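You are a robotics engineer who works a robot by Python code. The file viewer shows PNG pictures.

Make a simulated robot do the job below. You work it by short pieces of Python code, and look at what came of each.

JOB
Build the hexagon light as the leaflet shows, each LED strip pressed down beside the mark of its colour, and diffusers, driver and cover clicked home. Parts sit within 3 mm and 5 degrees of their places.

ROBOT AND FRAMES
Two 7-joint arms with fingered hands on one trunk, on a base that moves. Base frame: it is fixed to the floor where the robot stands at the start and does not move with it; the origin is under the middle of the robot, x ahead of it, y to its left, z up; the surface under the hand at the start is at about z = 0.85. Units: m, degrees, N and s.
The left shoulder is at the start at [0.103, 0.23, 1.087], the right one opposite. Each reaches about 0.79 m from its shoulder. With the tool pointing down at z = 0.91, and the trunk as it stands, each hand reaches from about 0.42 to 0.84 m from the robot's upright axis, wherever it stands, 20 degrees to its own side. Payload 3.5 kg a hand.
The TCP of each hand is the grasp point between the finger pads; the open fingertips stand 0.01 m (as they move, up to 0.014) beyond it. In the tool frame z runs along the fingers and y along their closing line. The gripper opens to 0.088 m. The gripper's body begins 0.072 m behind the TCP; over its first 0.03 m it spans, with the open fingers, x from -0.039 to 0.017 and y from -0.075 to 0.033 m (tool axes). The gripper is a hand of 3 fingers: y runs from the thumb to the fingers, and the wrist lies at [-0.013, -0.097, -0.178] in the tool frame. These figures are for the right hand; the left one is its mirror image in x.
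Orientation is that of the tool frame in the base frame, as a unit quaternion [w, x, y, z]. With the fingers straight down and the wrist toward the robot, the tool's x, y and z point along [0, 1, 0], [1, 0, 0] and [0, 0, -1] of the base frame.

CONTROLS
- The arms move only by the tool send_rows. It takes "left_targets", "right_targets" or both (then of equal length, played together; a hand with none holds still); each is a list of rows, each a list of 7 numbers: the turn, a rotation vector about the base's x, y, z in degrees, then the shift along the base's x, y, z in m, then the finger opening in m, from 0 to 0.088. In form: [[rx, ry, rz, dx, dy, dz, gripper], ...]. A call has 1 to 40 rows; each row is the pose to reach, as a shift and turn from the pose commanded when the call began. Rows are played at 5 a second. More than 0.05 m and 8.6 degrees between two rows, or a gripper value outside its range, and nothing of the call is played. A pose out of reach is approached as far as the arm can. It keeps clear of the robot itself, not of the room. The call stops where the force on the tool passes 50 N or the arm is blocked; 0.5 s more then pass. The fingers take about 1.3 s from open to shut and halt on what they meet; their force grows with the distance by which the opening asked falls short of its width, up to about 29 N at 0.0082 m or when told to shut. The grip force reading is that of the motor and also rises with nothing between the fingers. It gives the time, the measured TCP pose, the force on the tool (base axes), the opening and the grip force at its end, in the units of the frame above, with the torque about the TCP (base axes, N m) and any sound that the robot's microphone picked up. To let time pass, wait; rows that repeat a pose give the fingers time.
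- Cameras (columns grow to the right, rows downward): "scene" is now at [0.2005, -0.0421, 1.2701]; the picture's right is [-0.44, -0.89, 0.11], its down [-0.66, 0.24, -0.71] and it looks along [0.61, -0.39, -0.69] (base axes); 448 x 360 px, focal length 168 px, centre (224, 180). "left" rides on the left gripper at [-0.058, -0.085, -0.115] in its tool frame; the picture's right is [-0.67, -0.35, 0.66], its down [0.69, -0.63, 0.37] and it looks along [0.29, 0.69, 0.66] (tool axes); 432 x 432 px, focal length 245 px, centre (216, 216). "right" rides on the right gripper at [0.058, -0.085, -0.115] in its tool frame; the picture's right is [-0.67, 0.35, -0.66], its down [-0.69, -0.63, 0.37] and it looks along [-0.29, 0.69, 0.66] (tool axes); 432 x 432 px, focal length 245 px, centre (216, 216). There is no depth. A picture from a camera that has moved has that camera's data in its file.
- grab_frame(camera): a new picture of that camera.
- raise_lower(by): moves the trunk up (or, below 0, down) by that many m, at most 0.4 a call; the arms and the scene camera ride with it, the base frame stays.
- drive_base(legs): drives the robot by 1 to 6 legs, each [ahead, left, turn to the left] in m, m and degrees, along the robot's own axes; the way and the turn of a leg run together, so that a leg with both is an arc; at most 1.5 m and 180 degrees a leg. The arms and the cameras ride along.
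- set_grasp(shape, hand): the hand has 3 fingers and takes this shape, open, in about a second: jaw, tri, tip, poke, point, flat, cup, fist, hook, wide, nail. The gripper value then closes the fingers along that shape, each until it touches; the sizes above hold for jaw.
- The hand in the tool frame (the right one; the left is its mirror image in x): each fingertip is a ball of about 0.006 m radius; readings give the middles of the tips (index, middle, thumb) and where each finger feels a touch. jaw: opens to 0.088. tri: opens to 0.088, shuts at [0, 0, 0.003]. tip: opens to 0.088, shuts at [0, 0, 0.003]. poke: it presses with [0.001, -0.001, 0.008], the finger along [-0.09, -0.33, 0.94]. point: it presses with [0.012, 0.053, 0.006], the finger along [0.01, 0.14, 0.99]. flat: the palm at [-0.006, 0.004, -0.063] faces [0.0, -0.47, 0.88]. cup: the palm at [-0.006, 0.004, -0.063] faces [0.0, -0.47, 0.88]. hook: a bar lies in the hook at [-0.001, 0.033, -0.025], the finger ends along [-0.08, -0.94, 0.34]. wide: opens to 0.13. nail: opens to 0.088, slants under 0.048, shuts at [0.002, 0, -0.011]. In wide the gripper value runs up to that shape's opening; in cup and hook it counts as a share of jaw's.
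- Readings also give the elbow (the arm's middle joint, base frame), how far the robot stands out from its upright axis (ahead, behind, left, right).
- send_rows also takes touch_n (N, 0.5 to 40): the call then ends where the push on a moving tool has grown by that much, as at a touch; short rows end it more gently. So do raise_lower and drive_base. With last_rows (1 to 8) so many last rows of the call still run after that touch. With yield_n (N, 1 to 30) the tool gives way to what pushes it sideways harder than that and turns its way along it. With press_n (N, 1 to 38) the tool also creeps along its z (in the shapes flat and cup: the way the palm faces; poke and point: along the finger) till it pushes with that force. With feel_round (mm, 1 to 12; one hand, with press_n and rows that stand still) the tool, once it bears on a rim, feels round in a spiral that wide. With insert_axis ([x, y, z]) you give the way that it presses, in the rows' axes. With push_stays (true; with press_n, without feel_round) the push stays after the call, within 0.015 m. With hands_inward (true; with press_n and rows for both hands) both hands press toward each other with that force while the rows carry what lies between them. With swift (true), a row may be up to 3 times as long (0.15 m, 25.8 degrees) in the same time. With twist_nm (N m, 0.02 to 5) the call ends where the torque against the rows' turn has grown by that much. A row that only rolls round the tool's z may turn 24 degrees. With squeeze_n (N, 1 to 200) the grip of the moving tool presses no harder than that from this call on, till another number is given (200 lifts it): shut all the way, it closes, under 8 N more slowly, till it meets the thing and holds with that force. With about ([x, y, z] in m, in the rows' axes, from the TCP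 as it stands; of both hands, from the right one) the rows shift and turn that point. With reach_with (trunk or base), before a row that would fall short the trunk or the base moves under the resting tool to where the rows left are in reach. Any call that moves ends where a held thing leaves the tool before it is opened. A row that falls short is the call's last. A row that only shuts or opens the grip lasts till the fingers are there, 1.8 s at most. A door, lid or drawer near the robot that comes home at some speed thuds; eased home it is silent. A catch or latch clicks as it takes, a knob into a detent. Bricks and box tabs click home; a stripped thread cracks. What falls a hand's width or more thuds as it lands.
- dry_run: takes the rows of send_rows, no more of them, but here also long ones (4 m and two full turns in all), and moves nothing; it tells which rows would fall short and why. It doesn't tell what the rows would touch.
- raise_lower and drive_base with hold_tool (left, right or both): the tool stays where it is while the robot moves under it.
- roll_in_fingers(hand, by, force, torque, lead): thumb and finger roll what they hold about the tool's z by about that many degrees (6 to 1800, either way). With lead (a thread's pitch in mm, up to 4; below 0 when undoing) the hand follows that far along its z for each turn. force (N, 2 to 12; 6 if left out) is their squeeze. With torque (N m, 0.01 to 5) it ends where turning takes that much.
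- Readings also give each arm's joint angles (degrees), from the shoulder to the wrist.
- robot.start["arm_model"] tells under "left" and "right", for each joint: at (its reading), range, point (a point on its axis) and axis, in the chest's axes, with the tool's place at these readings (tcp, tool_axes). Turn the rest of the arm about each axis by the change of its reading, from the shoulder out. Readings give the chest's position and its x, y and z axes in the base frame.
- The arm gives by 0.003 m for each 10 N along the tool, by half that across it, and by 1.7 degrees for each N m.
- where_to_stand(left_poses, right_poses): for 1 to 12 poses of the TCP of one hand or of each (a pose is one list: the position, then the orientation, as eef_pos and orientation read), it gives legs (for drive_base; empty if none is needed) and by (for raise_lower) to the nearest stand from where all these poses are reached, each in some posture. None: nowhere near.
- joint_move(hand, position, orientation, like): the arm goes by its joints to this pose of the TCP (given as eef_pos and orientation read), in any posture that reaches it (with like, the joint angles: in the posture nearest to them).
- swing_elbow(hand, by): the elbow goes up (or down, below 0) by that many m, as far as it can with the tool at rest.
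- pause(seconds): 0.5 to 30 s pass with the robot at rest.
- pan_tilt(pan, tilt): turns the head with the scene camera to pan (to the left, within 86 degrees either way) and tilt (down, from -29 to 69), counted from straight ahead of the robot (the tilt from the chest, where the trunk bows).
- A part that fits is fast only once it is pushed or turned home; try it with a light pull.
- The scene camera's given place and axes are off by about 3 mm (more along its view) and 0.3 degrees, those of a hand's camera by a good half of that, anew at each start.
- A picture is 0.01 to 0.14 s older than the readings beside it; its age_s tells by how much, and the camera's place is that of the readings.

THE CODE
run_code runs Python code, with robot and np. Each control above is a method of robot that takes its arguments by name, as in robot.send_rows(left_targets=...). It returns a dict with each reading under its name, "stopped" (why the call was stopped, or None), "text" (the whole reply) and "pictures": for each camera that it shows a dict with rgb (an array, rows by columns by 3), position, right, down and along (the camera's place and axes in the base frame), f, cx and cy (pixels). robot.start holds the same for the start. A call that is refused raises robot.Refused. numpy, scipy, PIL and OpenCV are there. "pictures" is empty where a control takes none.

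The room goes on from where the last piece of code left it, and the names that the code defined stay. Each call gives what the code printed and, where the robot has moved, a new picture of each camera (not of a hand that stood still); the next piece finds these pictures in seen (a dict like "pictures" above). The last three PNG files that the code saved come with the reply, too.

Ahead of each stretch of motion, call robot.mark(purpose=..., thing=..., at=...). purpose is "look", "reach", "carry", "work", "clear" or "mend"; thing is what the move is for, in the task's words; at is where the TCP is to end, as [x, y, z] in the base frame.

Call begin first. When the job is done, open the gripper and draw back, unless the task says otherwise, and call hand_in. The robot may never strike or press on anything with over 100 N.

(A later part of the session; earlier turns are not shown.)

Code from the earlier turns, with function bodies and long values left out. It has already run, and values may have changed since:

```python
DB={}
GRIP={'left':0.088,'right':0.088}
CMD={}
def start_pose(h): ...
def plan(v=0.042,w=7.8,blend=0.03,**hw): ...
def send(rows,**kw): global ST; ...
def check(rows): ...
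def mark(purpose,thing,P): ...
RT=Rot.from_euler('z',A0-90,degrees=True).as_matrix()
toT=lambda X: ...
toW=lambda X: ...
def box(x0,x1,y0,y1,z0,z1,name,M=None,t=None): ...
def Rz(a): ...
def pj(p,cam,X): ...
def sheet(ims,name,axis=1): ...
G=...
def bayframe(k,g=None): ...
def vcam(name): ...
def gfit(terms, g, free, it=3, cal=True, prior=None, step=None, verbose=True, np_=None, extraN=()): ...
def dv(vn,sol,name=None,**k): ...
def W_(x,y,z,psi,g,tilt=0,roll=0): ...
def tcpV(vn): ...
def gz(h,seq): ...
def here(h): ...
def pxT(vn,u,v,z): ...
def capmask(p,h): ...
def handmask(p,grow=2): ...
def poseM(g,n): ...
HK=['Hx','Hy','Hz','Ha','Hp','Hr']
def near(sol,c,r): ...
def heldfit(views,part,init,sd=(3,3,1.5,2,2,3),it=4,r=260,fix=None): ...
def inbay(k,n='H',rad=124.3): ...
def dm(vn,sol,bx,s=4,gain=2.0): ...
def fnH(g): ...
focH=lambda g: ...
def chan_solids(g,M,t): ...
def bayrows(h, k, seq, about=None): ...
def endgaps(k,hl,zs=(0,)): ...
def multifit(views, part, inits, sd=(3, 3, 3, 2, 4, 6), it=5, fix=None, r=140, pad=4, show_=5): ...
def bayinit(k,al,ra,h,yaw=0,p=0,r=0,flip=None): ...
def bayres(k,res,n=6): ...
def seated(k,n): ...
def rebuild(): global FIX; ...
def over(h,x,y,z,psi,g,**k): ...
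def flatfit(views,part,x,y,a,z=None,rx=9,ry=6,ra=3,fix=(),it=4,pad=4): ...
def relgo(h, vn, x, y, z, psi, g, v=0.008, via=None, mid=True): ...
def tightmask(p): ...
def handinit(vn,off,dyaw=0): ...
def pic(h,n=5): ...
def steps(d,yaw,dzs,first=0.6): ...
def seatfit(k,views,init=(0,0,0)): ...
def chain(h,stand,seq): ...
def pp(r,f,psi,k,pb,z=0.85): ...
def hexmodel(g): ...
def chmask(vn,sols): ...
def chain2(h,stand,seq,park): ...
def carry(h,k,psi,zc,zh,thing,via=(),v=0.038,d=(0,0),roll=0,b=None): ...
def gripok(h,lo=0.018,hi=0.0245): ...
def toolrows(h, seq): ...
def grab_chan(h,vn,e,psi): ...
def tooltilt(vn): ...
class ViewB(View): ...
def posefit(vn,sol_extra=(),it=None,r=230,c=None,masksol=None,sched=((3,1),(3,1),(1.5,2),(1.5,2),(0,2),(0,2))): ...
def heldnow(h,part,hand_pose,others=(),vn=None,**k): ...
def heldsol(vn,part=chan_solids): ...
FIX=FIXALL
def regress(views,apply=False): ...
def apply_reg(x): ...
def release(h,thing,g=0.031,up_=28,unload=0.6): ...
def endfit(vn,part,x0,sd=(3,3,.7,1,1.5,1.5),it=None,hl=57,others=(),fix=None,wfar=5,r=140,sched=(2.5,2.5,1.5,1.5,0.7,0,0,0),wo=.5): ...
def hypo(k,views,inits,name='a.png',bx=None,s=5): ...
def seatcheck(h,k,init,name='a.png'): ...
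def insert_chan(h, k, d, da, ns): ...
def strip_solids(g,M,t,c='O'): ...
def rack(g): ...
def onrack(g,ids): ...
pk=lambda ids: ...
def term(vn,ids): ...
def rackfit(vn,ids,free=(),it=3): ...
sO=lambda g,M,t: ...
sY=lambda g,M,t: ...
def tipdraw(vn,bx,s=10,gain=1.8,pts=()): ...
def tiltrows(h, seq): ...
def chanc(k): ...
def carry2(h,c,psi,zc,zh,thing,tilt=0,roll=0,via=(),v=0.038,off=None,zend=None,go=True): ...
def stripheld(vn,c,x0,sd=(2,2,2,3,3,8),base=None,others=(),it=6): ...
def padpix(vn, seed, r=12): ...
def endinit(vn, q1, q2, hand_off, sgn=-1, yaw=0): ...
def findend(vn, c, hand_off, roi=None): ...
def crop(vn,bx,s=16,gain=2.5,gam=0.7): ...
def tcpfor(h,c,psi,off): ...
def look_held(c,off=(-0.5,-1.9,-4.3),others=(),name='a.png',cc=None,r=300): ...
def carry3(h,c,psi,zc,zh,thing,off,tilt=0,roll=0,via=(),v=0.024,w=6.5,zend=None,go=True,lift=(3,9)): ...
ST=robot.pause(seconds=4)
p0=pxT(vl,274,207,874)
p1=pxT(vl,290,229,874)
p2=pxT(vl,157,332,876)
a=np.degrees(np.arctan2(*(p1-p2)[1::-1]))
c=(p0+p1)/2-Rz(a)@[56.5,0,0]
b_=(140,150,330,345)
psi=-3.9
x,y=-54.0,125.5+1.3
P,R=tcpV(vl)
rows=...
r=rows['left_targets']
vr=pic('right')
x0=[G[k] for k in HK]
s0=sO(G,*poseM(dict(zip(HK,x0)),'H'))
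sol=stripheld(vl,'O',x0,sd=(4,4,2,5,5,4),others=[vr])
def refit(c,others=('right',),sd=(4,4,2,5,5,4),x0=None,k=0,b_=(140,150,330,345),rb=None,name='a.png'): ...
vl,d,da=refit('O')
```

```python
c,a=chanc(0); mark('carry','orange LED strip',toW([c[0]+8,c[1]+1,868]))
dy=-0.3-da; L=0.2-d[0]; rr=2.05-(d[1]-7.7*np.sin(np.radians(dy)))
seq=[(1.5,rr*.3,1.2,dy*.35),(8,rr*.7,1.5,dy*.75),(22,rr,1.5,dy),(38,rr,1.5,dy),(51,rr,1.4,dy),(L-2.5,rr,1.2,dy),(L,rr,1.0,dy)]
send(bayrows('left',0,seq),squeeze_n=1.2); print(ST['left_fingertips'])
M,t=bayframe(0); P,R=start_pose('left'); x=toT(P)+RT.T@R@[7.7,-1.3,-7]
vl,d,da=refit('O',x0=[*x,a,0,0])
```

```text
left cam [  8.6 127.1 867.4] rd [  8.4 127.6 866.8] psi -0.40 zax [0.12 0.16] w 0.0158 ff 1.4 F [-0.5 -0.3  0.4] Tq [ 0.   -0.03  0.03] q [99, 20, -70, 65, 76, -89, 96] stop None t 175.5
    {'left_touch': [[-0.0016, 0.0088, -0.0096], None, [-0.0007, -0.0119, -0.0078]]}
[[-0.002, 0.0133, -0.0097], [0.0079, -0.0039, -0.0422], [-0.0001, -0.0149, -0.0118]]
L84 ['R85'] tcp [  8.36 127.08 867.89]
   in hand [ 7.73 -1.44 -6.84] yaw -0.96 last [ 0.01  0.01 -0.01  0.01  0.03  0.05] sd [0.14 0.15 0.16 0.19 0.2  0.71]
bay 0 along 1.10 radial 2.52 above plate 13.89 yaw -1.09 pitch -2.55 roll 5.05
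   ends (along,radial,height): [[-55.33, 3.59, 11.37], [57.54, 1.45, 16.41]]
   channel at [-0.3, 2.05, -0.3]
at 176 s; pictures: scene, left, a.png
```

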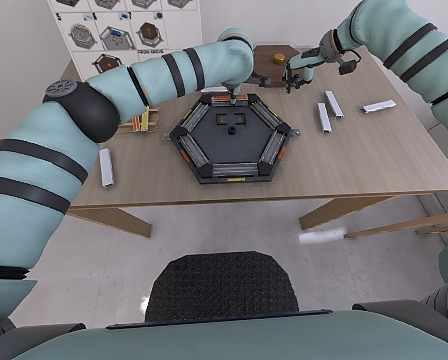

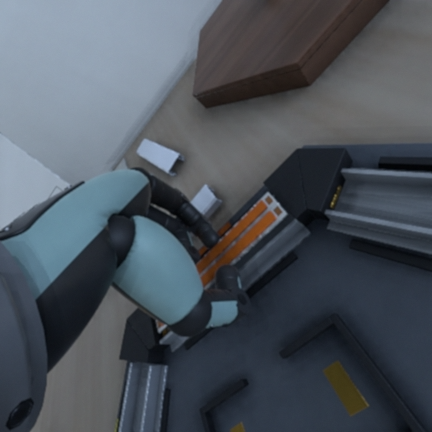

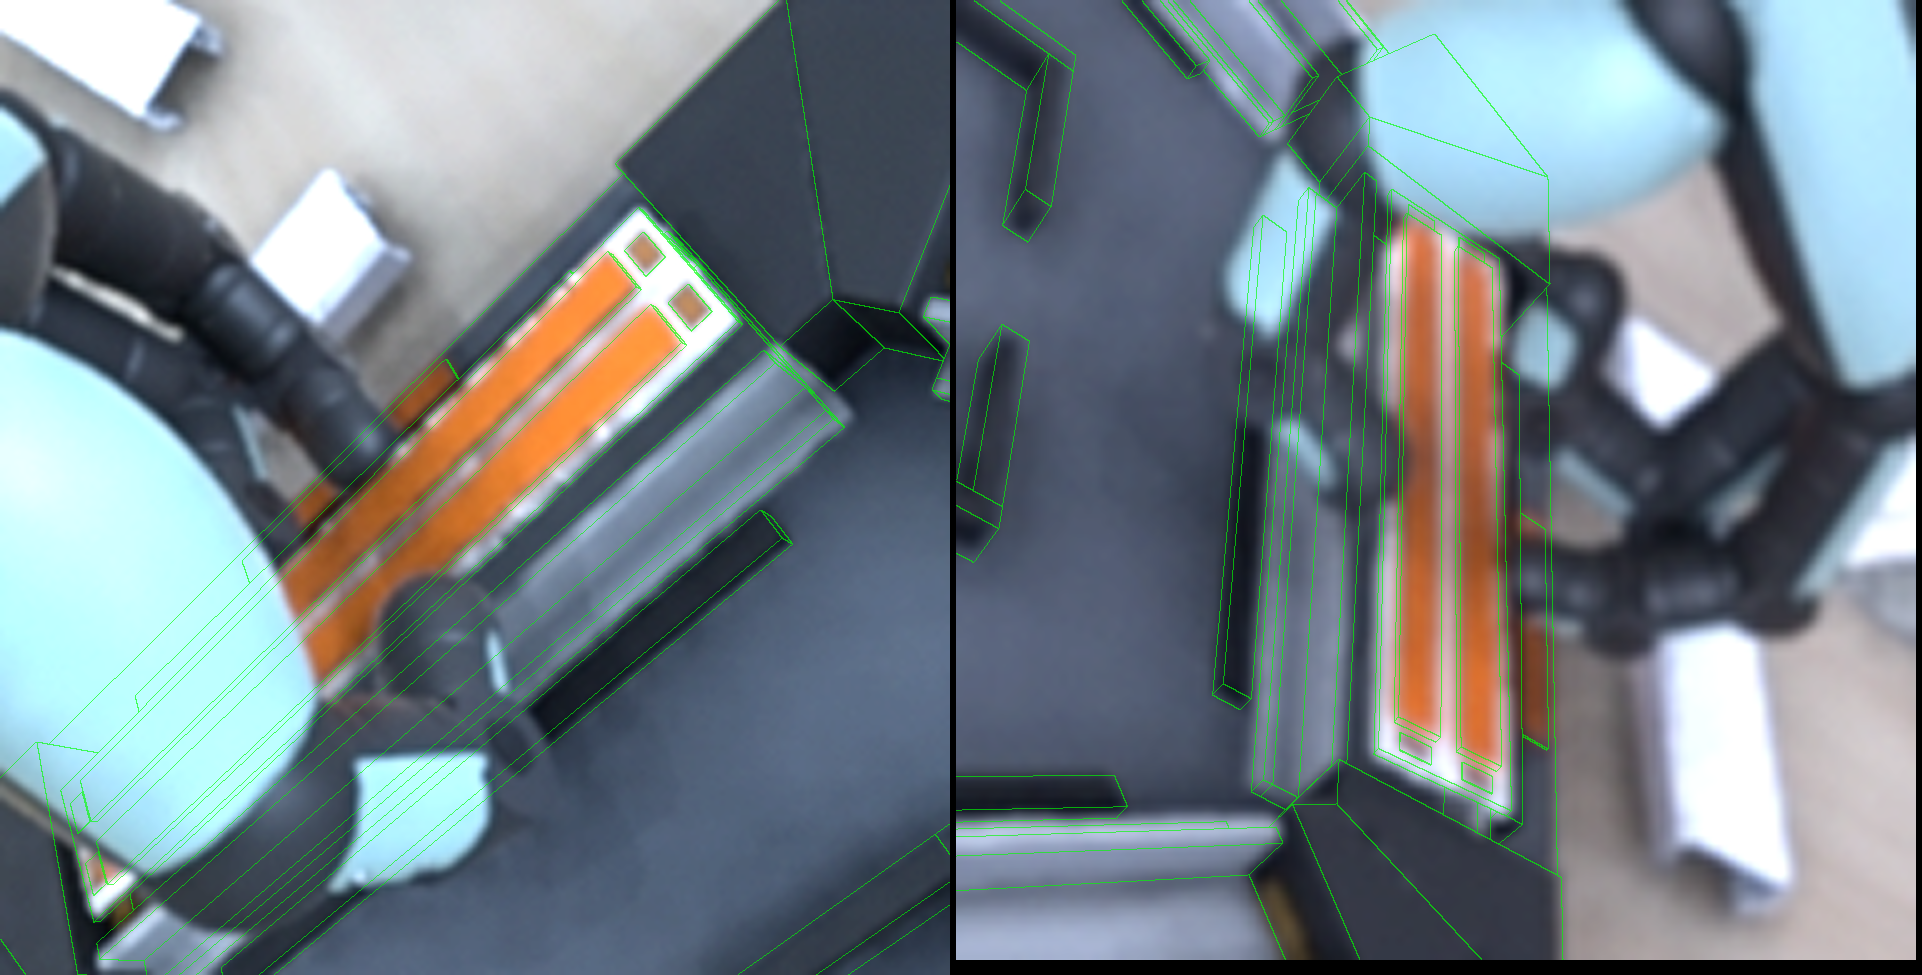

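```python
send(bayrows('left',0,[(-0.8,-0.5,0,0.9),(-0.8,-0.5,-0.4,0.9)])); print(ST['left_fingertips'])
x0=[G[k] for k in HK]; x0[0]-=.8; x0[1]-=.5; x0[3]+=.9; x0[4]-=1
vl,d,da=refit('O',x0=x0)
```

```text
left cam [  7.5 126.8 866.7] rd [  8.7 127.6 866.8] psi 0.19 zax [-0.    0.18] w 0.0161 ff 0.4 F [1.  0.4 1.9] Tq [-0.05 -0.04  0.01] q [99, 20, -70, 65, 76, -90, 96] stop None t 176.3
    {'left_touch': [[-0.0009, 0.0088, -0.008], None, [-0.0006, -0.0124, -0.0071]]}
[[-0.002, 0.0133, -0.0097], [0.0079, -0.0039, -0.0422], [-0.0022, -0.0153, -0.0117]]
L86 ['R87'] tcp [  7.26 126.4  867.7 ]
   in hand [ 7.82 -1.32 -6.72] yaw -0.58 last [-0.03  0.07 -0.05 -0.01  0.04 -0.08] sd [0.13 0.17 0.18 0.19 0.2  0.72]
bay 0 along -0.06 radial 1.90 above plate 13.59 yaw -0.20 pitch -2.65 roll 3.76
   ends (along,radial,height): [[-56.5, 2.09, 10.98], [56.38, 1.7, 16.21]]
   channel at [-0.3, 2.05, -0.3]
at 176 s; pictures: scene, a.png
```

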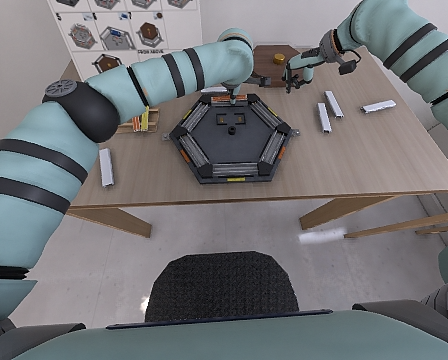

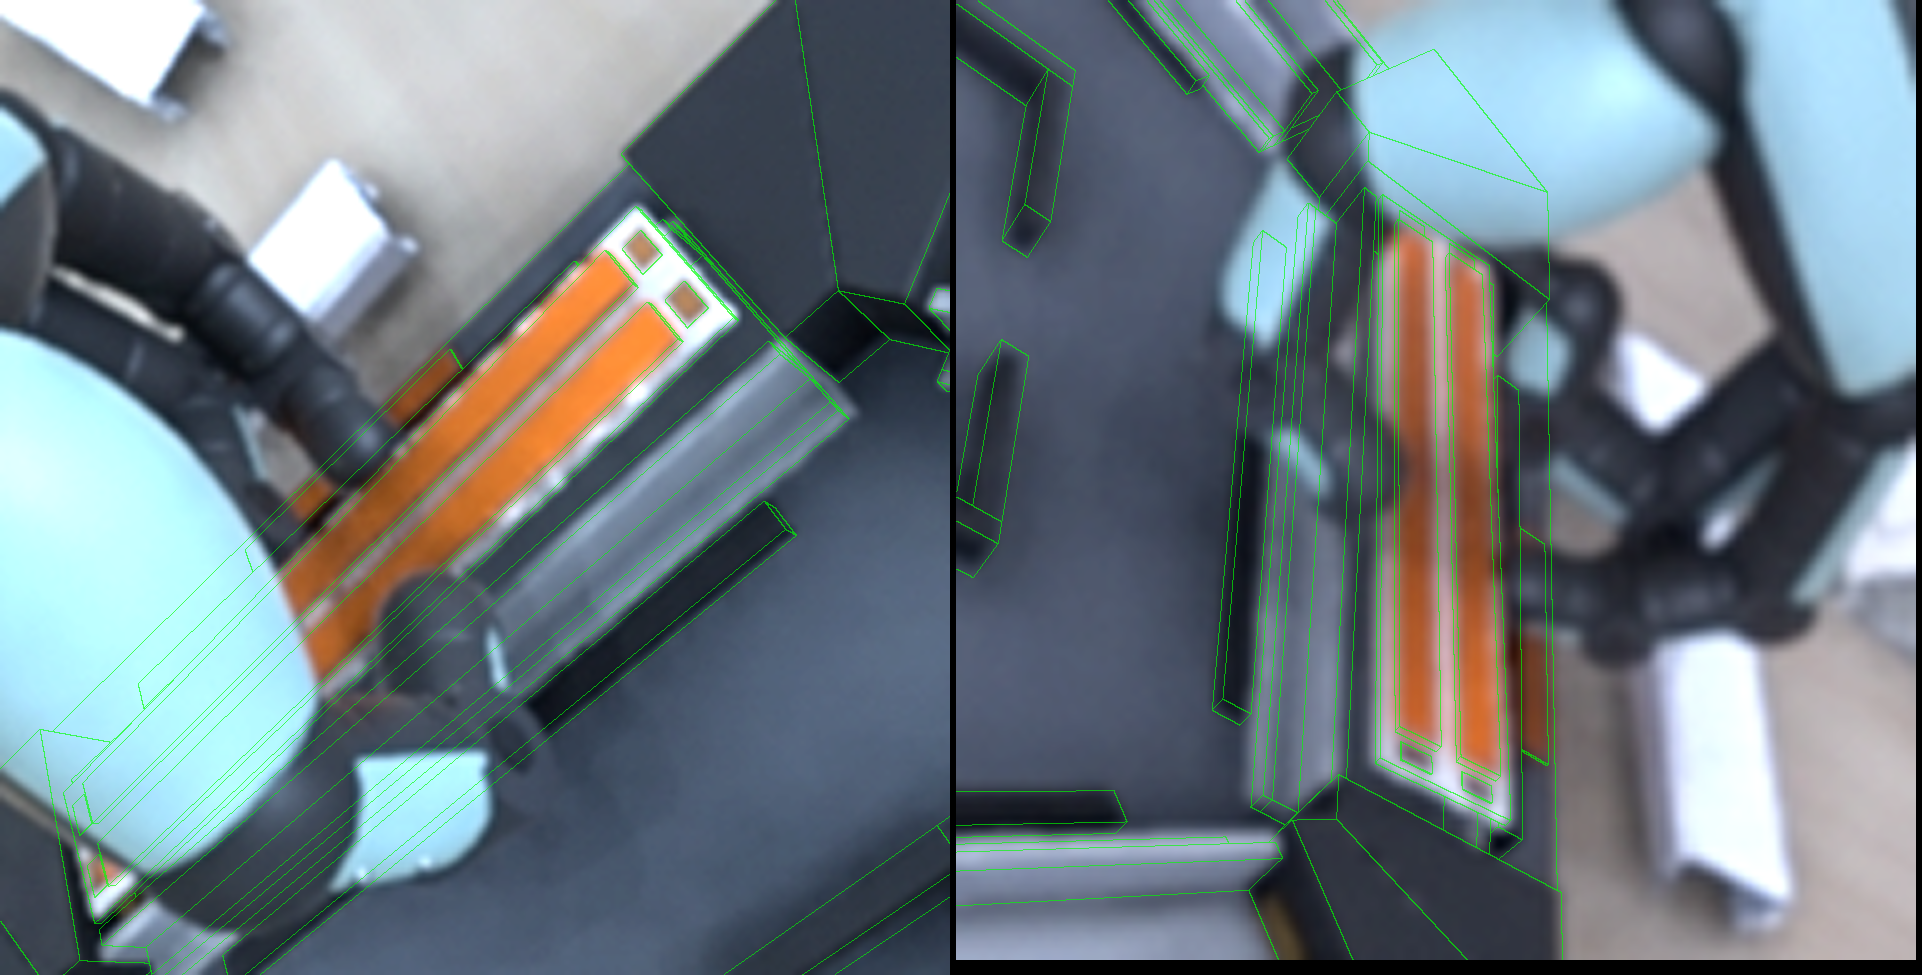

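```python
send(gz('left',[(0.4,0.0),(0.6,0.0215),(0.6,0.0215)])); print(ST['left_fingertips'])
M,t=bayframe(0); x0=list(M@[0,124.3+2.0,2.9]+t)+[a,0,0]
vl,d,da=refit('O',x0=x0)
```

```text
left cam [  7.4 126.3 866.9] rd [  8.6 127.1 867.1] psi 0.20 zax [0.   0.18] w 0.0209 ff 0.0 F [ 1.1 -0.2 -0.5] Tq [ 0.02  0.02 -0.01] q [99, 20, -70, 66, 76, -90, 97] stop None t 177.3
[[-0.0026, 0.0157, -0.0102], [0.0079, -0.0039, -0.0422], [-0.0022, -0.0172, -0.012]]
L88 ['R89'] tcp [  7.11 125.97 867.82]
   in hand [ 6.77 -0.9   5.05] yaw -0.47 last [-0.02  0.01  0.21 -0.08  0.01 -0.72] sd [0.38 0.2  0.23 0.31 0.25 1.76]
bay 0 along 0.81 radial 1.89 above plate 1.94 yaw -0.08 pitch 0.05 roll 5.05
   ends (along,radial,height): [[-55.69, 1.97, 1.99], [57.31, 1.81, 1.9]]
   channel at [-0.3, 2.05, -0.3]
at 177 s; pictures: scene, left, a.png
```

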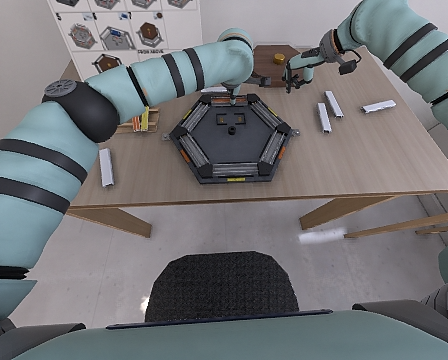

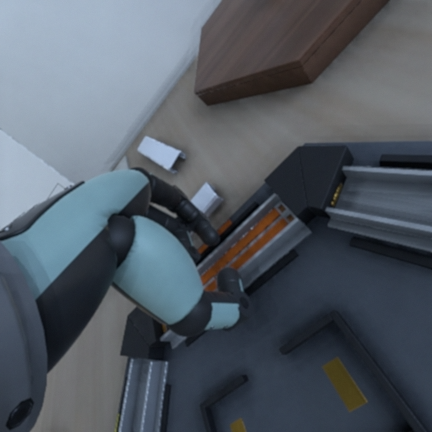

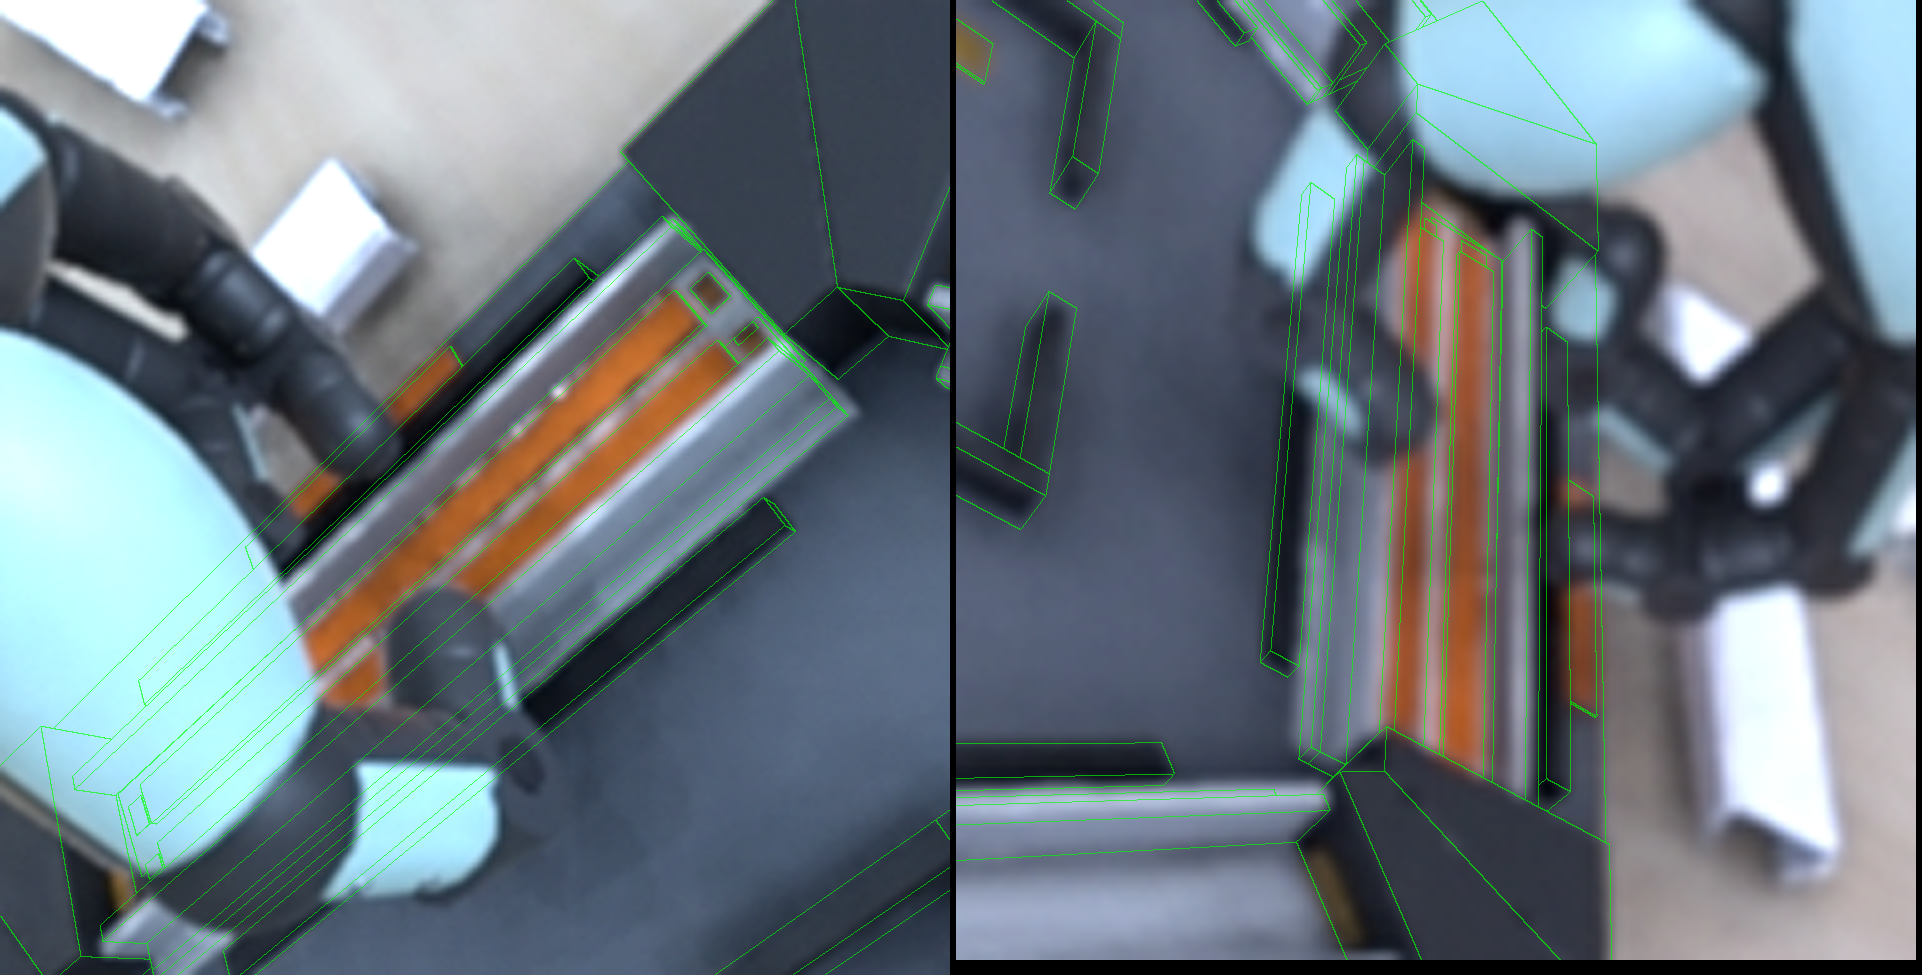

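```python
STR={0:('O',0.8,1.9)}
P,a_=here('left'); R0=start_pose('left')[1]
psi1=G['s1a']-180; x1,y1=tcpfor('left',(G['s1x'],G['s1y']),psi1,(-1.8,-1.3))
CMD['left']=(toW(P+[0,0,10]),R0); GRIP['left']=0.0215
try: rows=plan(v=0.042,w=8,blend=0.02,left=[W_(P[0]-3,P[1],895,a_,0.0215),W_(x1+15,y1+3,893,psi1,0.0215),W_(x1,y1,872,psi1,0.0215)])
finally: CMD.pop('left')
R_=np.array(rows['left_targets']); R_[:,5]+=0.010
rows={'left_targets':gz('left',[(3,0.0215),(10,0.0215)])['left_targets']+R_.tolist()}; o=check(rows)
POKE=np.array([1.3,1.0,8.5])
def poketcp(c,psi): return tcpfor('right',c,psi,POKE)
c,a=chanc(0); xr,yr=poketcp(c,45)
rr=plan(v=0.04,blend=0.015,right=[W_(xr+8,yr,897,45,GRIP['right']),W_(xr,yr,882,45,GRIP['right'])]); o2=check(rr)
if 'every row' in o['text'] and 'every row' in o2['text']:
    mark('clear','orange LED strip',toW([x1,y1,872])); send(rows)
    mark('reach','orange LED strip',toW([xr,yr,874])); send(rr); print(ST['right_fingertips'])
```

```text
14 rows; every row is in reach
7 rows; right hand would fall short: row 6, 7 (row 6: the arm would meet the other arm; short by 0.012 m and 1.0 degrees; the last pose is in reach with the trunk moved by -0.1 m; with reach_with the robot looks for a place from which the rows are in reach)
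at 177 s; pictures: scene
```

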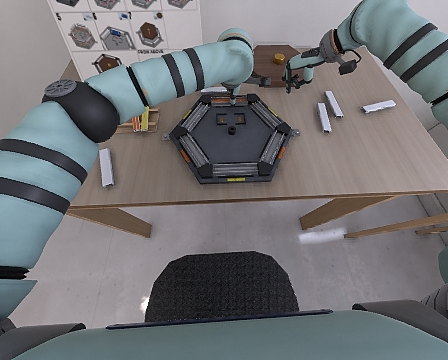

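```python
mark('clear','orange LED strip',toW([x1,y1,872])); send(rows)
o2=check(rr)
if 'every row' in o2['text']:
    mark('reach','orange LED strip',toW([xr,yr,874])); send(rr); print(ST['right_fingertips'])
    vr=pic('right'); print(vr)
```

```text
left cam [-288.7   70.   873. ] rd [-287.6   70.2  872.7] psi -74.58 zax [-0.09 -0.05] w 0.0208 ff 0.2 F [ 0.4 -0.2 -1.2] Tq [0.01 0.03 0.01] q [71, 63, -44, 80, 130, -86, -24] stop None t 181.2
7 rows; every row is in reach
right cam [  0.5 124.  881.9] rd [ -0.8 124.9 882.8] psi 44.96 zax [0.37 0.22] w 0.0 ff 0.1 F [ 0.3  0.1 -0.5] Tq [ 0.02 -0.01 -0.01] q [90, 43, -63, 78, 96, -68, 27] stop None t 183.6
[[0.0015, 0.0013, 0.0031], [-0.0076, -0.0026, -0.0386], [0.0052, -0.0022, -0.0334]]
R90
at 184 s; pictures: scene, right, left
```

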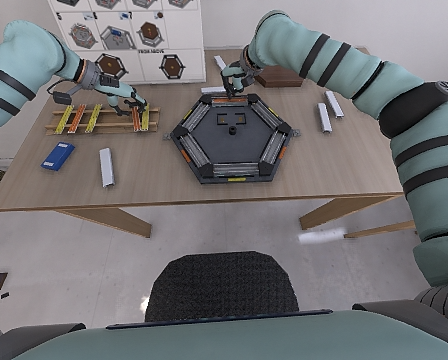

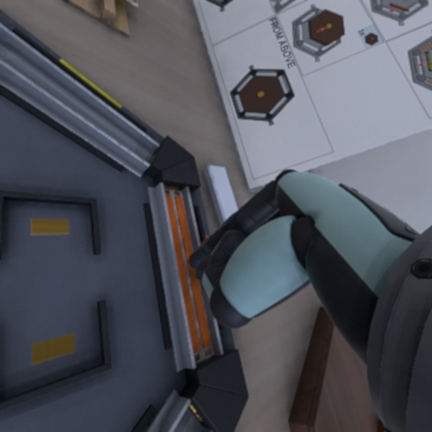

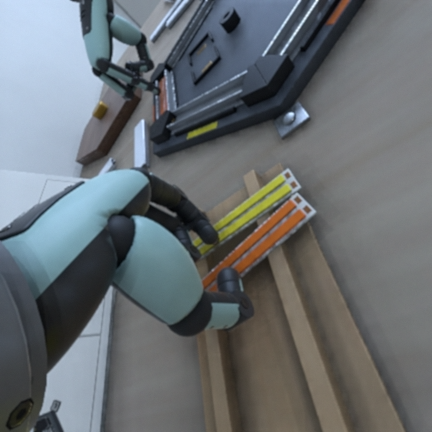

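```python
G['c_ff']=2.2
def bayparts(g,k,c):
    M,t=bayframe(k,g); n='b%d'%k
    Mc=M@Rz(g[n+'a']); tc=M@np.array([g[n+'x'],124.3+g[n+'y'],0])+t
    gg=dict(g); S_=chan_solids(gg,Mc,tc); S_[0]=box(-g['c_hl'],g['c_hl'],-g['c_wi'],g['c_wi'],0,g['c_ff'],'floor',Mc,tc)
    if c:
        m='t%d'%k; S_+=strip_solids(g,Mc@Rz(g[m+'a']),Mc@np.array([g[m+'x'],g[m+'y'],g['c_ff']+g[m+'z']])+tc,c)
    return S_
BCOL='OYOYOY'; INB={}
def allbays(g): 
    S_=[]
    for k in range(6): S_+=bayparts(g,k,BCOL[k] if k in INB else None)
    return S_
def bayfit(vns,k,name='a.png',it=4,free=None):
    m='t%d'%k; n='b%d'%k
    for q in 'xyaz': G.setdefault(m+q,0.)
    INB[k]=True; keys=[n+'x',n+'y',n+'a',m+'x',m+'y',m+'a',m+'z']; c=chanc(k)[0]; terms=[]
    for vn in vns:
        terms.append((vn,lambda g:near(hexmodel(g),c,150)+bayparts(g,k,BCOL[k]),keys,dict(focus=lambda g:bayparts(g,k,BCOL[k]),pad=4)))
        terms.append((vn,lambda g:near(hexmodel(g)+allbays(g),c,230),[],dict(pad=4)))
    gfit(terms,G,free or keys,it=it,cal=False,prior={m+'z':(0,1.),m+'y':(0,.7),m+'a':(0,.5)},np_=np.array([1.,1,1,.08,.08,.08]),step={n+'a':.3,m+'a':.3},verbose=1)
    ims=[]
    for vn in vns:
        sol=near(hexmodel(G),c,150)+bayparts(G,k,BCOL[k]); q=np.vstack([pj(DB[vn],vcam(vn),s['V'])[0] for s in bayparts(G,k,BCOL[k])]); b=np.r_[q.min(0)-12,q.max(0)+12].astype(int).clip(0,432); s=int(min(8,900/max(b[2]-b[0],b[3]-b[1])))
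        ims+=[dv(vn,sol,s=s,gain=1.8,bx=tuple(b),plain=True),dv(vn,sol,s=s,gain=1.8,bx=tuple(b))]; print(vn,'tcp',tcpV(vn)[0].round(2))
    sheet(ims,name)
G.update(t0x=1.0,t0y=0,t0a=0,t0z=0)
posefit('R90',bayparts(G,0,'O')); bayfit(['R90'],0)
c,a=chanc(0); xr,yr=poketcp(c,45); P=tcpV('R90')[0]; print(xr-P[0],yr-P[1])
```

```text
b0x=-0.10(0.10) b0y=0.68(0.03) b0a=0.00(0.04) t0x=0.82(0.14) t0y=-0.89(0.19) t0a=0.03(0.09) t0z=2.25(0.23)
rms ['R90 5.1', 'R90 2.9'] last step 0.46
R90 tcp [  1.19 124.69 882.75]
-0.15418735196802436 -0.6385094396842845
at 184 s; pictures: a.png
```

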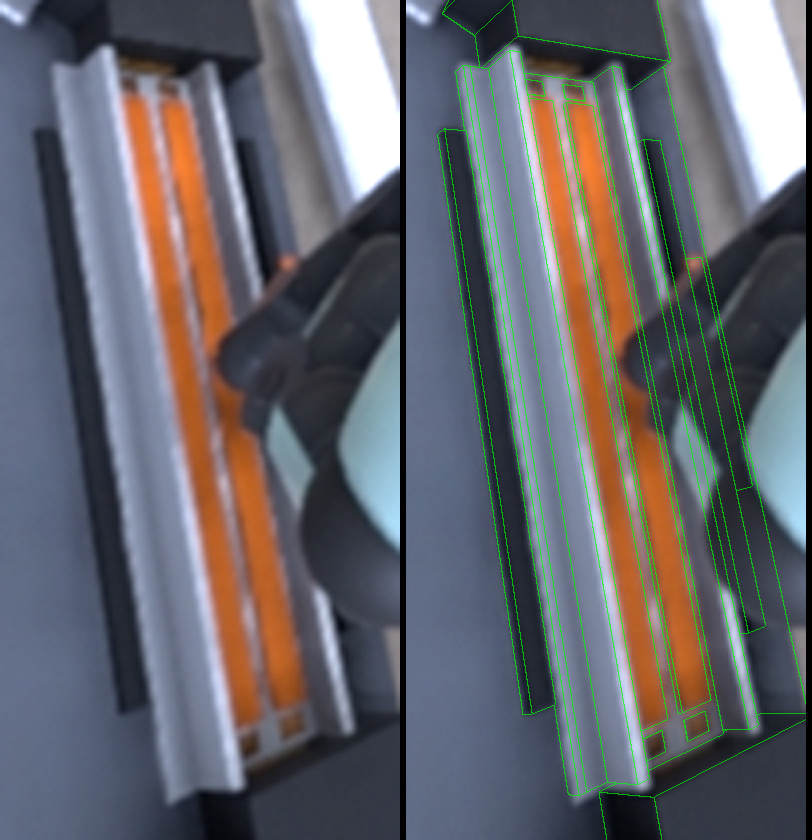

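```python
mark('work','orange LED strip',toW([xr,yr,871]))
send(bayrows('right',0,[(-.1,-.5,-z,0) for z in (4,7,9,11,13,15)]),touch_n=9); print(ST['right_fingertips']); print(ST['text'].split('\n')[-3:])
vr=pic('right'); posefit(vr,bayparts(G,0,'O')); bayfit([vr],0)
```

```text
right cam [  0.9 124.5 875.6] rd [  1.1 127.4 876.8] psi 44.93 zax [0.23 0.32] w 0.0 ff 0.1 F [-0.4  0.9  2. ] Tq [ 0.03  0.01 -0.01] q [89, 43, -63, 78, 95, -67, 27] stop stopped in row 5 (right hand): the force on the tool changed by as much as was asked; the commanded pose now lies on the row's line, as far along as the tool got t 185.2
    {'right_touch': [[0.0045, 0.0026, 0.0089], None, None], 'heard': 'snap', 'stopped in row 5 (right hand)': "the force on the tool changed by as much as was asked; the commanded pose now lies on the row's line, as far along as the tool got"}
[[0.002, 0.0, 0.0028], [-0.0076, -0.0026, -0.0386], [0.0052, -0.0022, -0.0334]]
['head pan, tilt: [-3.0, 50.0]', 'heard: snap', "stopped in row 5 (right hand): the force on the tool changed by as much as was asked; the commanded pose now lies on the row's line, as far along as the tool got"]
b0x=-0.09(0.09) b0y=0.49(0.03) b0a=0.03(0.03) t0x=0.51(0.13) t0y=-0.89(0.18) t0a=0.15(0.10) t0z=1.39(0.20)
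rms ['R91 4.9', 'R91 2.9'] last step 0.03
R91 tcp [  0.93 125.08 876.91]
at 185 s; pictures: scene, right, a.png
```

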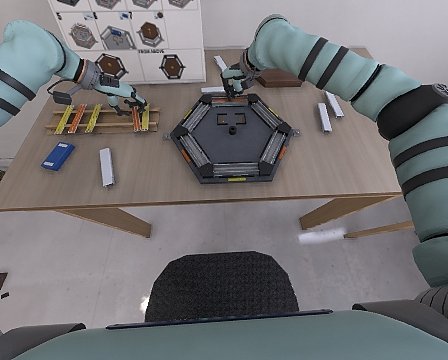

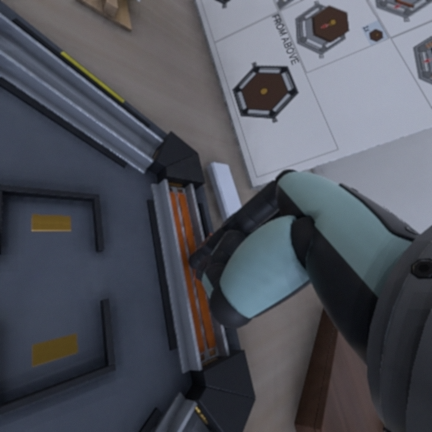

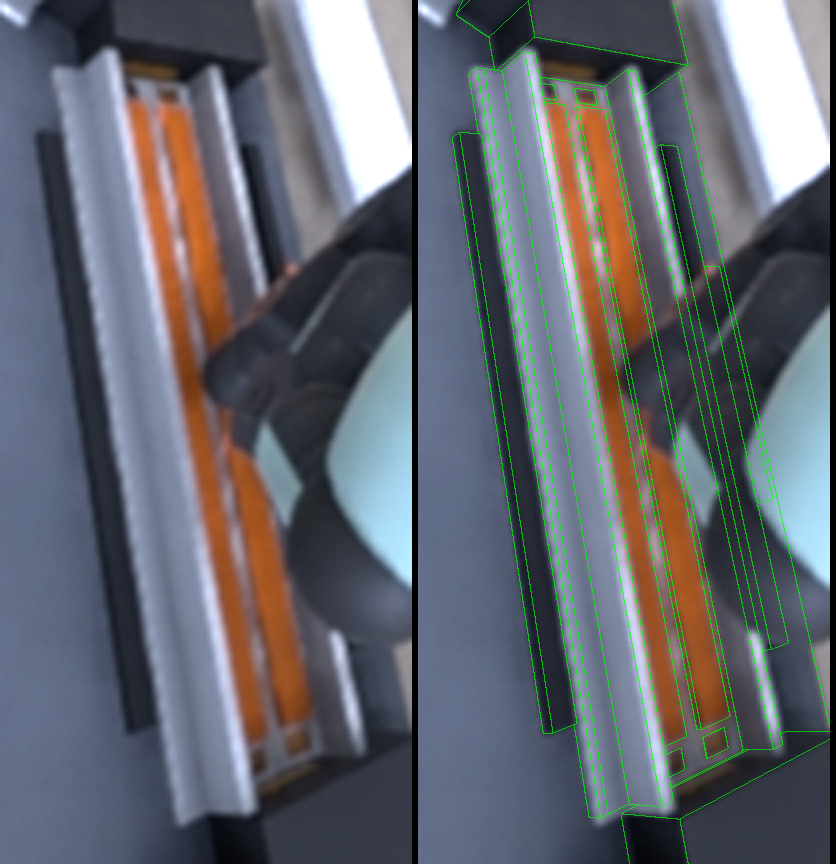

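```python
mark('work','orange LED strip',toW([xr-42,yr,873]))
send(bayrows('right',0,[(-3,0,5,0),(-22,0,7,0),(-39,0,5,0),(-42,0,2,0)]))
send(bayrows('right',0,[(0,0,-z,0) for z in (2,4,6,8,10)]),touch_n=12); print(ST['right_fingertips'])
mark('work','orange LED strip',toW([xr+42,yr,873]))
send(bayrows('right',0,[(4,0,6,0),(28,0,8,0),(58,0,8,0),(80,0,6,0),(84,0,3,0)]))
send(bayrows('right',0,[(0,0,-z,0) for z in (2,4,6,8,10)]),touch_n=12); print(ST['right_fingertips'])
vr=pic('right'); posefit(vr,bayparts(G,0,'O')); bayfit([vr],0)
```

```text
right cam [-41.4 123.1 876.4] rd [-41.4 125.1 877.6] psi 44.95 zax [ 0.33 -0.24] w 0.0 ff 0.0 F [ 0.5 -0.4 -0.2] Tq [ 0.01 -0.01 -0.02] q [92, 37, -64, 74, 94, -68, 30] stop None t 186.4
right cam [-42.2 124.8 875.6] rd [-41.8 123.8 874.6] psi 45.09 zax [ 0.09 -0.07] w 0.0 ff 0.1 F [ 0.2 -0.8  2.6] Tq [-0.03 -0.01 -0.02] q [91, 37, -64, 74, 93, -67, 30] stop stopped in row 5 (right hand): the force on the tool changed by as much as was asked; the commanded pose now lies on the row's line, as far along as the tool got t 188.0
    {'right_touch': [[0.0043, 0.0019, 0.0096], None, None], 'stopped in row 5 (right hand)': "the force on the tool changed by as much as was asked; the commanded pose now lies on the row's line, as far along as the tool got"}
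[[0.0022, -0.0011, 0.0021], [-0.0076, -0.0026, -0.0386], [0.0048, -0.0029, -0.0346]]
right cam [ 40.5 125.2 877.4] rd [ 41.4 125.3 878.7] psi 45.00 zax [ 0.04 -0.08] w 0.0 ff 0.1 F [ 0.1 -0.4 -0.1] Tq [-0.01  0.01 -0.02] q [86, 48, -60, 80, 98, -68, 23] stop None t 189.3
right cam [ 42.3 125.  876. ] rd [ 41.7 125.4 877. ] psi 45.02 zax [ 0.12 -0.14] w 0.0 ff 0.0 F [ 0.6 -0.1  2.5] Tq [0.03 0.07 0.  ] q [86, 48, -60, 80, 98, -68, 23] stop stopped in row 5 (right hand): the force on the tool changed by as much as was asked; the commanded pose now lies on the row's line, as far along as the tool got t 190.9
    {'right_touch': [[0.0049, 0.0025, 0.0087], None, None], 'stopped in row 5 (right hand)': "the force on the tool changed by as much as was asked; the commanded pose now lies on the row's line, as far along as the tool got"}
[[0.0024, -0.0002, 0.003], [-0.0076, -0.0026, -0.0386], [0.0048, -0.0029, -0.0346]]
b0x=0.11(0.13) b0y=0.64(0.03) b0a=-0.26(0.04) t0x=0.48(0.21) t0y=-0.70(0.21) t0a=0.05(0.10) t0z=1.00(0.24)
rms ['R92 4.9', 'R92 2.8'] last step 0.10
R92 tcp [ 42.9  124.62 876.54]
at 191 s; pictures: scene, right, a.png
```

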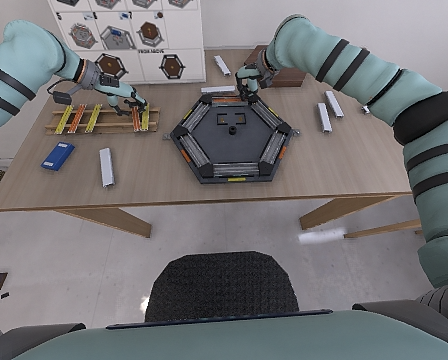

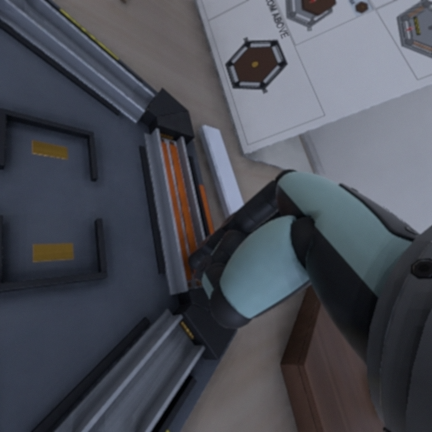

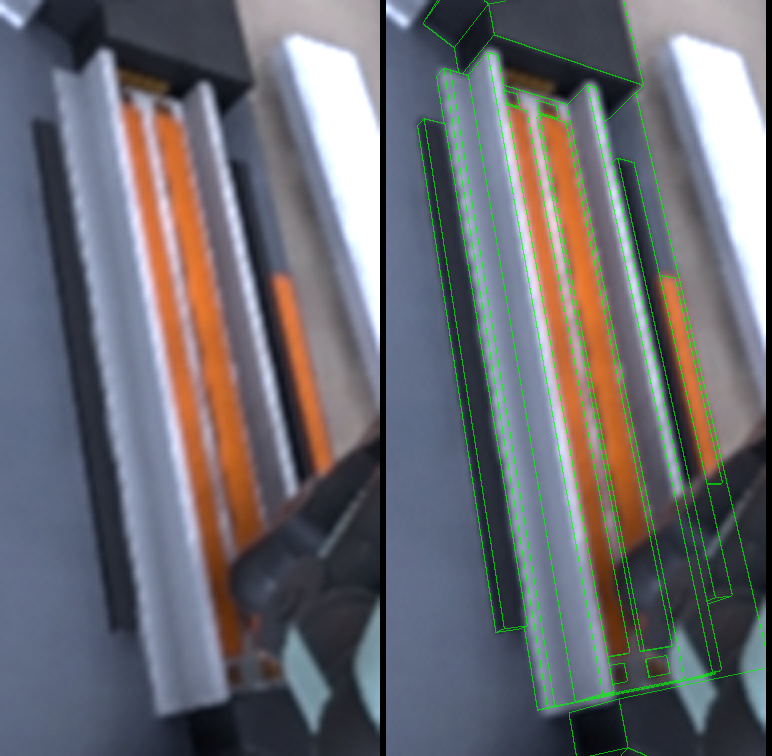

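```python
def rebuild():
    global FIX
    FIX=allbays(G)+[s for s in FIX0]
print([s['name'] for s in FIX if s['name'] not in ('floor','foot','edge','wall')])
FIX0=[s for s in FIX if s['name'] not in ('floor','foot','edge','wall')]
G['c_ff']=3.0; G['t0z']=0.2; G['t0y']=-0.4; rebuild()
def lift_go(h,wps,lift=(3,10),g=None,v=0.042,w=7.8,blend=0.02):
    P,_=here(h); R0=start_pose(h)[1]; g=GRIP[h] if g is None else g; g0=GRIP[h]
    CMD[h]=(toW(P+[0,0,lift[-1]]),R0); GRIP[h]=g
    try: rows=plan(v=v,w=w,blend=blend,**{h:wps})
    finally: CMD.pop(h); GRIP[h]=g0
    R_=np.array(rows[h+'_targets']); R_[:,5]+=lift[-1]/1000
    return {h+'_targets':gz(h,[(z,g) for z in lift])[h+'_targets']+R_.tolist()}
P,a_=here('right'); g=GRIP['right']
rr=lift_go('right',[W_(P[0],P[1]-5,903,48,g),W_(35,-25,906,75,g)]); o=check(rr)
if 'every row' in o['text']: mark('clear','orange LED strip',toW([35,-25,906])); send(rr)
vl=pic('left'); rackfit(vl,(0,1),free=pk((0,1)),it=4)
sheet([dv(vl,rack(G)+onrack(G,(0,1)),s=5,gain=1.6,bx=(170,150,340,350))],'a.png')
```

```text
[]
8 rows; every row is in reach
right cam [ 34.9 -26.8 904.9] rd [ 35.8 -24.8 905.9] psi 74.99 zax [-0.05  0.19] w 0.0 ff 0.1 F [ 0.3 -1.2  0.8] Tq [-0.01 -0.   -0.01] q [80, 61, -54, 111, 114, -73, 9] stop None t 193.2
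s0x=-261.45(0.09) s0y=69.57(0.09) s0a=95.80(0.08) s1x=-289.93(0.09) s1y=67.88(0.08) s1a=105.27(0.07)
rms ['L93 7.5', 'L93 5.8'] last step 0.17
L93 [ 0.59  1.13 -0.34 -0.04 -0.01  0.09]
tcp [-288.32   71.32  872.36]
at 193 s; pictures: scene, right, a.png
```

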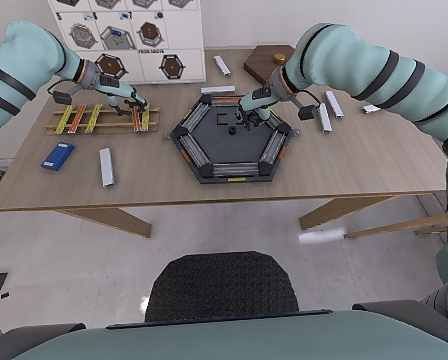

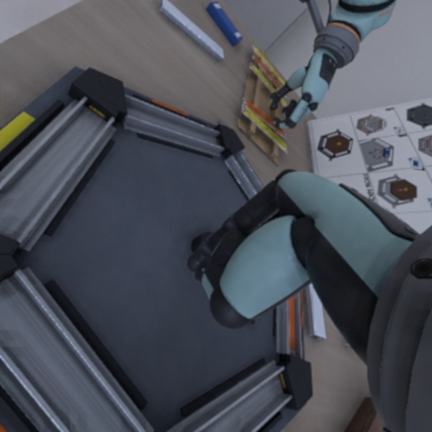

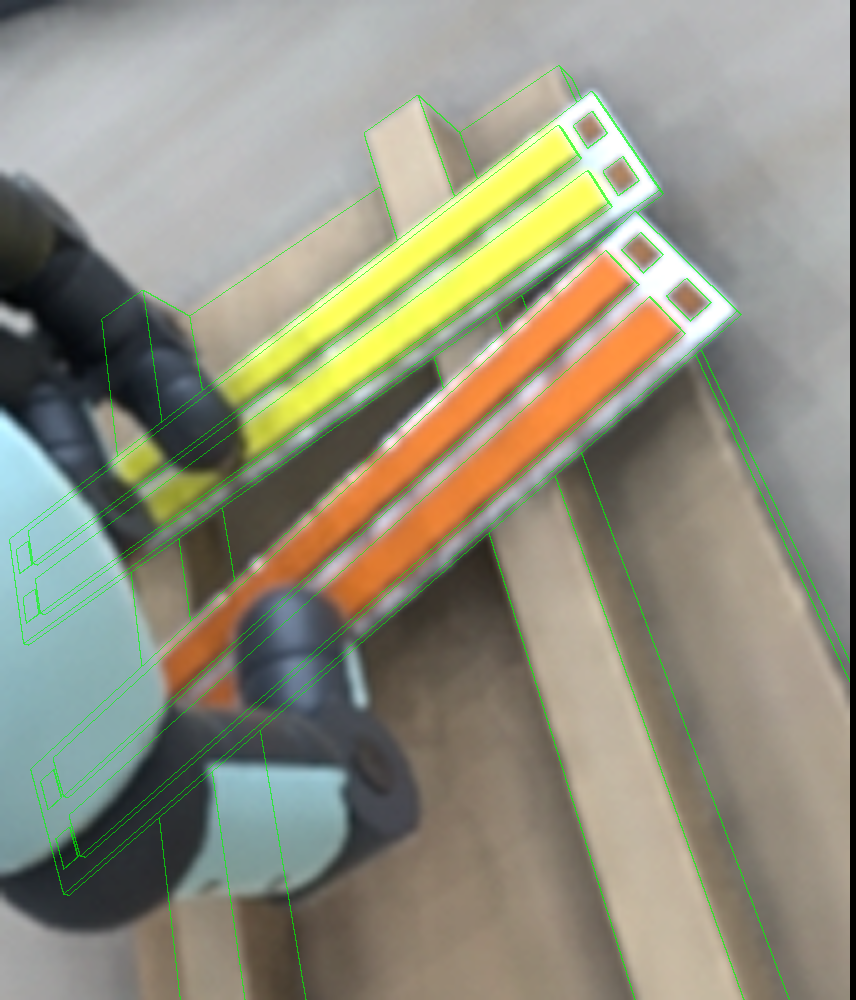

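```python
psi1=G['s1a']-180; x1,y1=tcpfor('left',(G['s1x'],G['s1y']),psi1,(-1.5,-1.3))
mark('reach','orange LED strip',toW([x1-17,y1,855]))
rows=relgo('left',vl,x1,y1,860.7,psi1,0.0215,v=0.005,mid=False); r=rows['left_targets']; l=np.array(r[-1])
for dx in (-3,-9,-16,-20): q=l.copy(); q[3:6]+=RT@[dx/1000,0,0]; r.append([float(v) for v in q])
send(rows); print(ST['left_fingertips'])
vl=pic('left'); G['s1x']-=17
rackfit(vl,(0,),it=3)
e,sol=flatfit([vl],sO,G['s1x'],G['s1y'],G['s1a'],z=G['s_z'],rx=4,ry=6,ra=8,fix=rack(G)); G['s1x'],G['s1y'],G['s1a']=e
rackfit(vl,(0,1),free=pk((0,1)),it=3)
sheet([dv(vl,rack(G)+onrack(G,(0,1)),s=5,gain=1.6,bx=(170,130,340,350))],'a.png')
```

```text
left cam [-309.6   69.1  861.3] rd [-309.6   69.5  860.4] psi -74.40 zax [-0.14 -0.14] w 0.0221 ff 0.2 F [-0.8  0.3  0.2] Tq [-0.    0.01 -0.02] q [68, 64, -42, 78, 132, -86, -27] stop None t 195.3
[[-0.002, 0.0173, -0.0106], [0.0083, -0.0041, -0.0404], [-0.0022, -0.0172, -0.012]]
k_a=-0.20(0.00)
rms ['L94 7.8', 'L94 5.8'] last step 0.00
L94 [ 0.6   0.72  0.12  0.05 -0.02  0.09]
tcp [-310.11   69.04  860.68]
fit [-306.49   65.75  106.31] last [ 0.  0. -0.] rms [6.4]
s0x=-261.85(0.10) s0y=69.48(0.10) s0a=95.59(0.10) s1x=-307.04(0.09) s1y=65.72(0.07) s1a=106.28(0.06)
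rms ['L94 7.1', 'L94 5.5'] last step 0.13
L94 [ 0.48  1.19 -0.7   0.04  0.02  0.1 ]
tcp [-310.98   68.93  861.07]
at 195 s; pictures: scene, left, a.png
```

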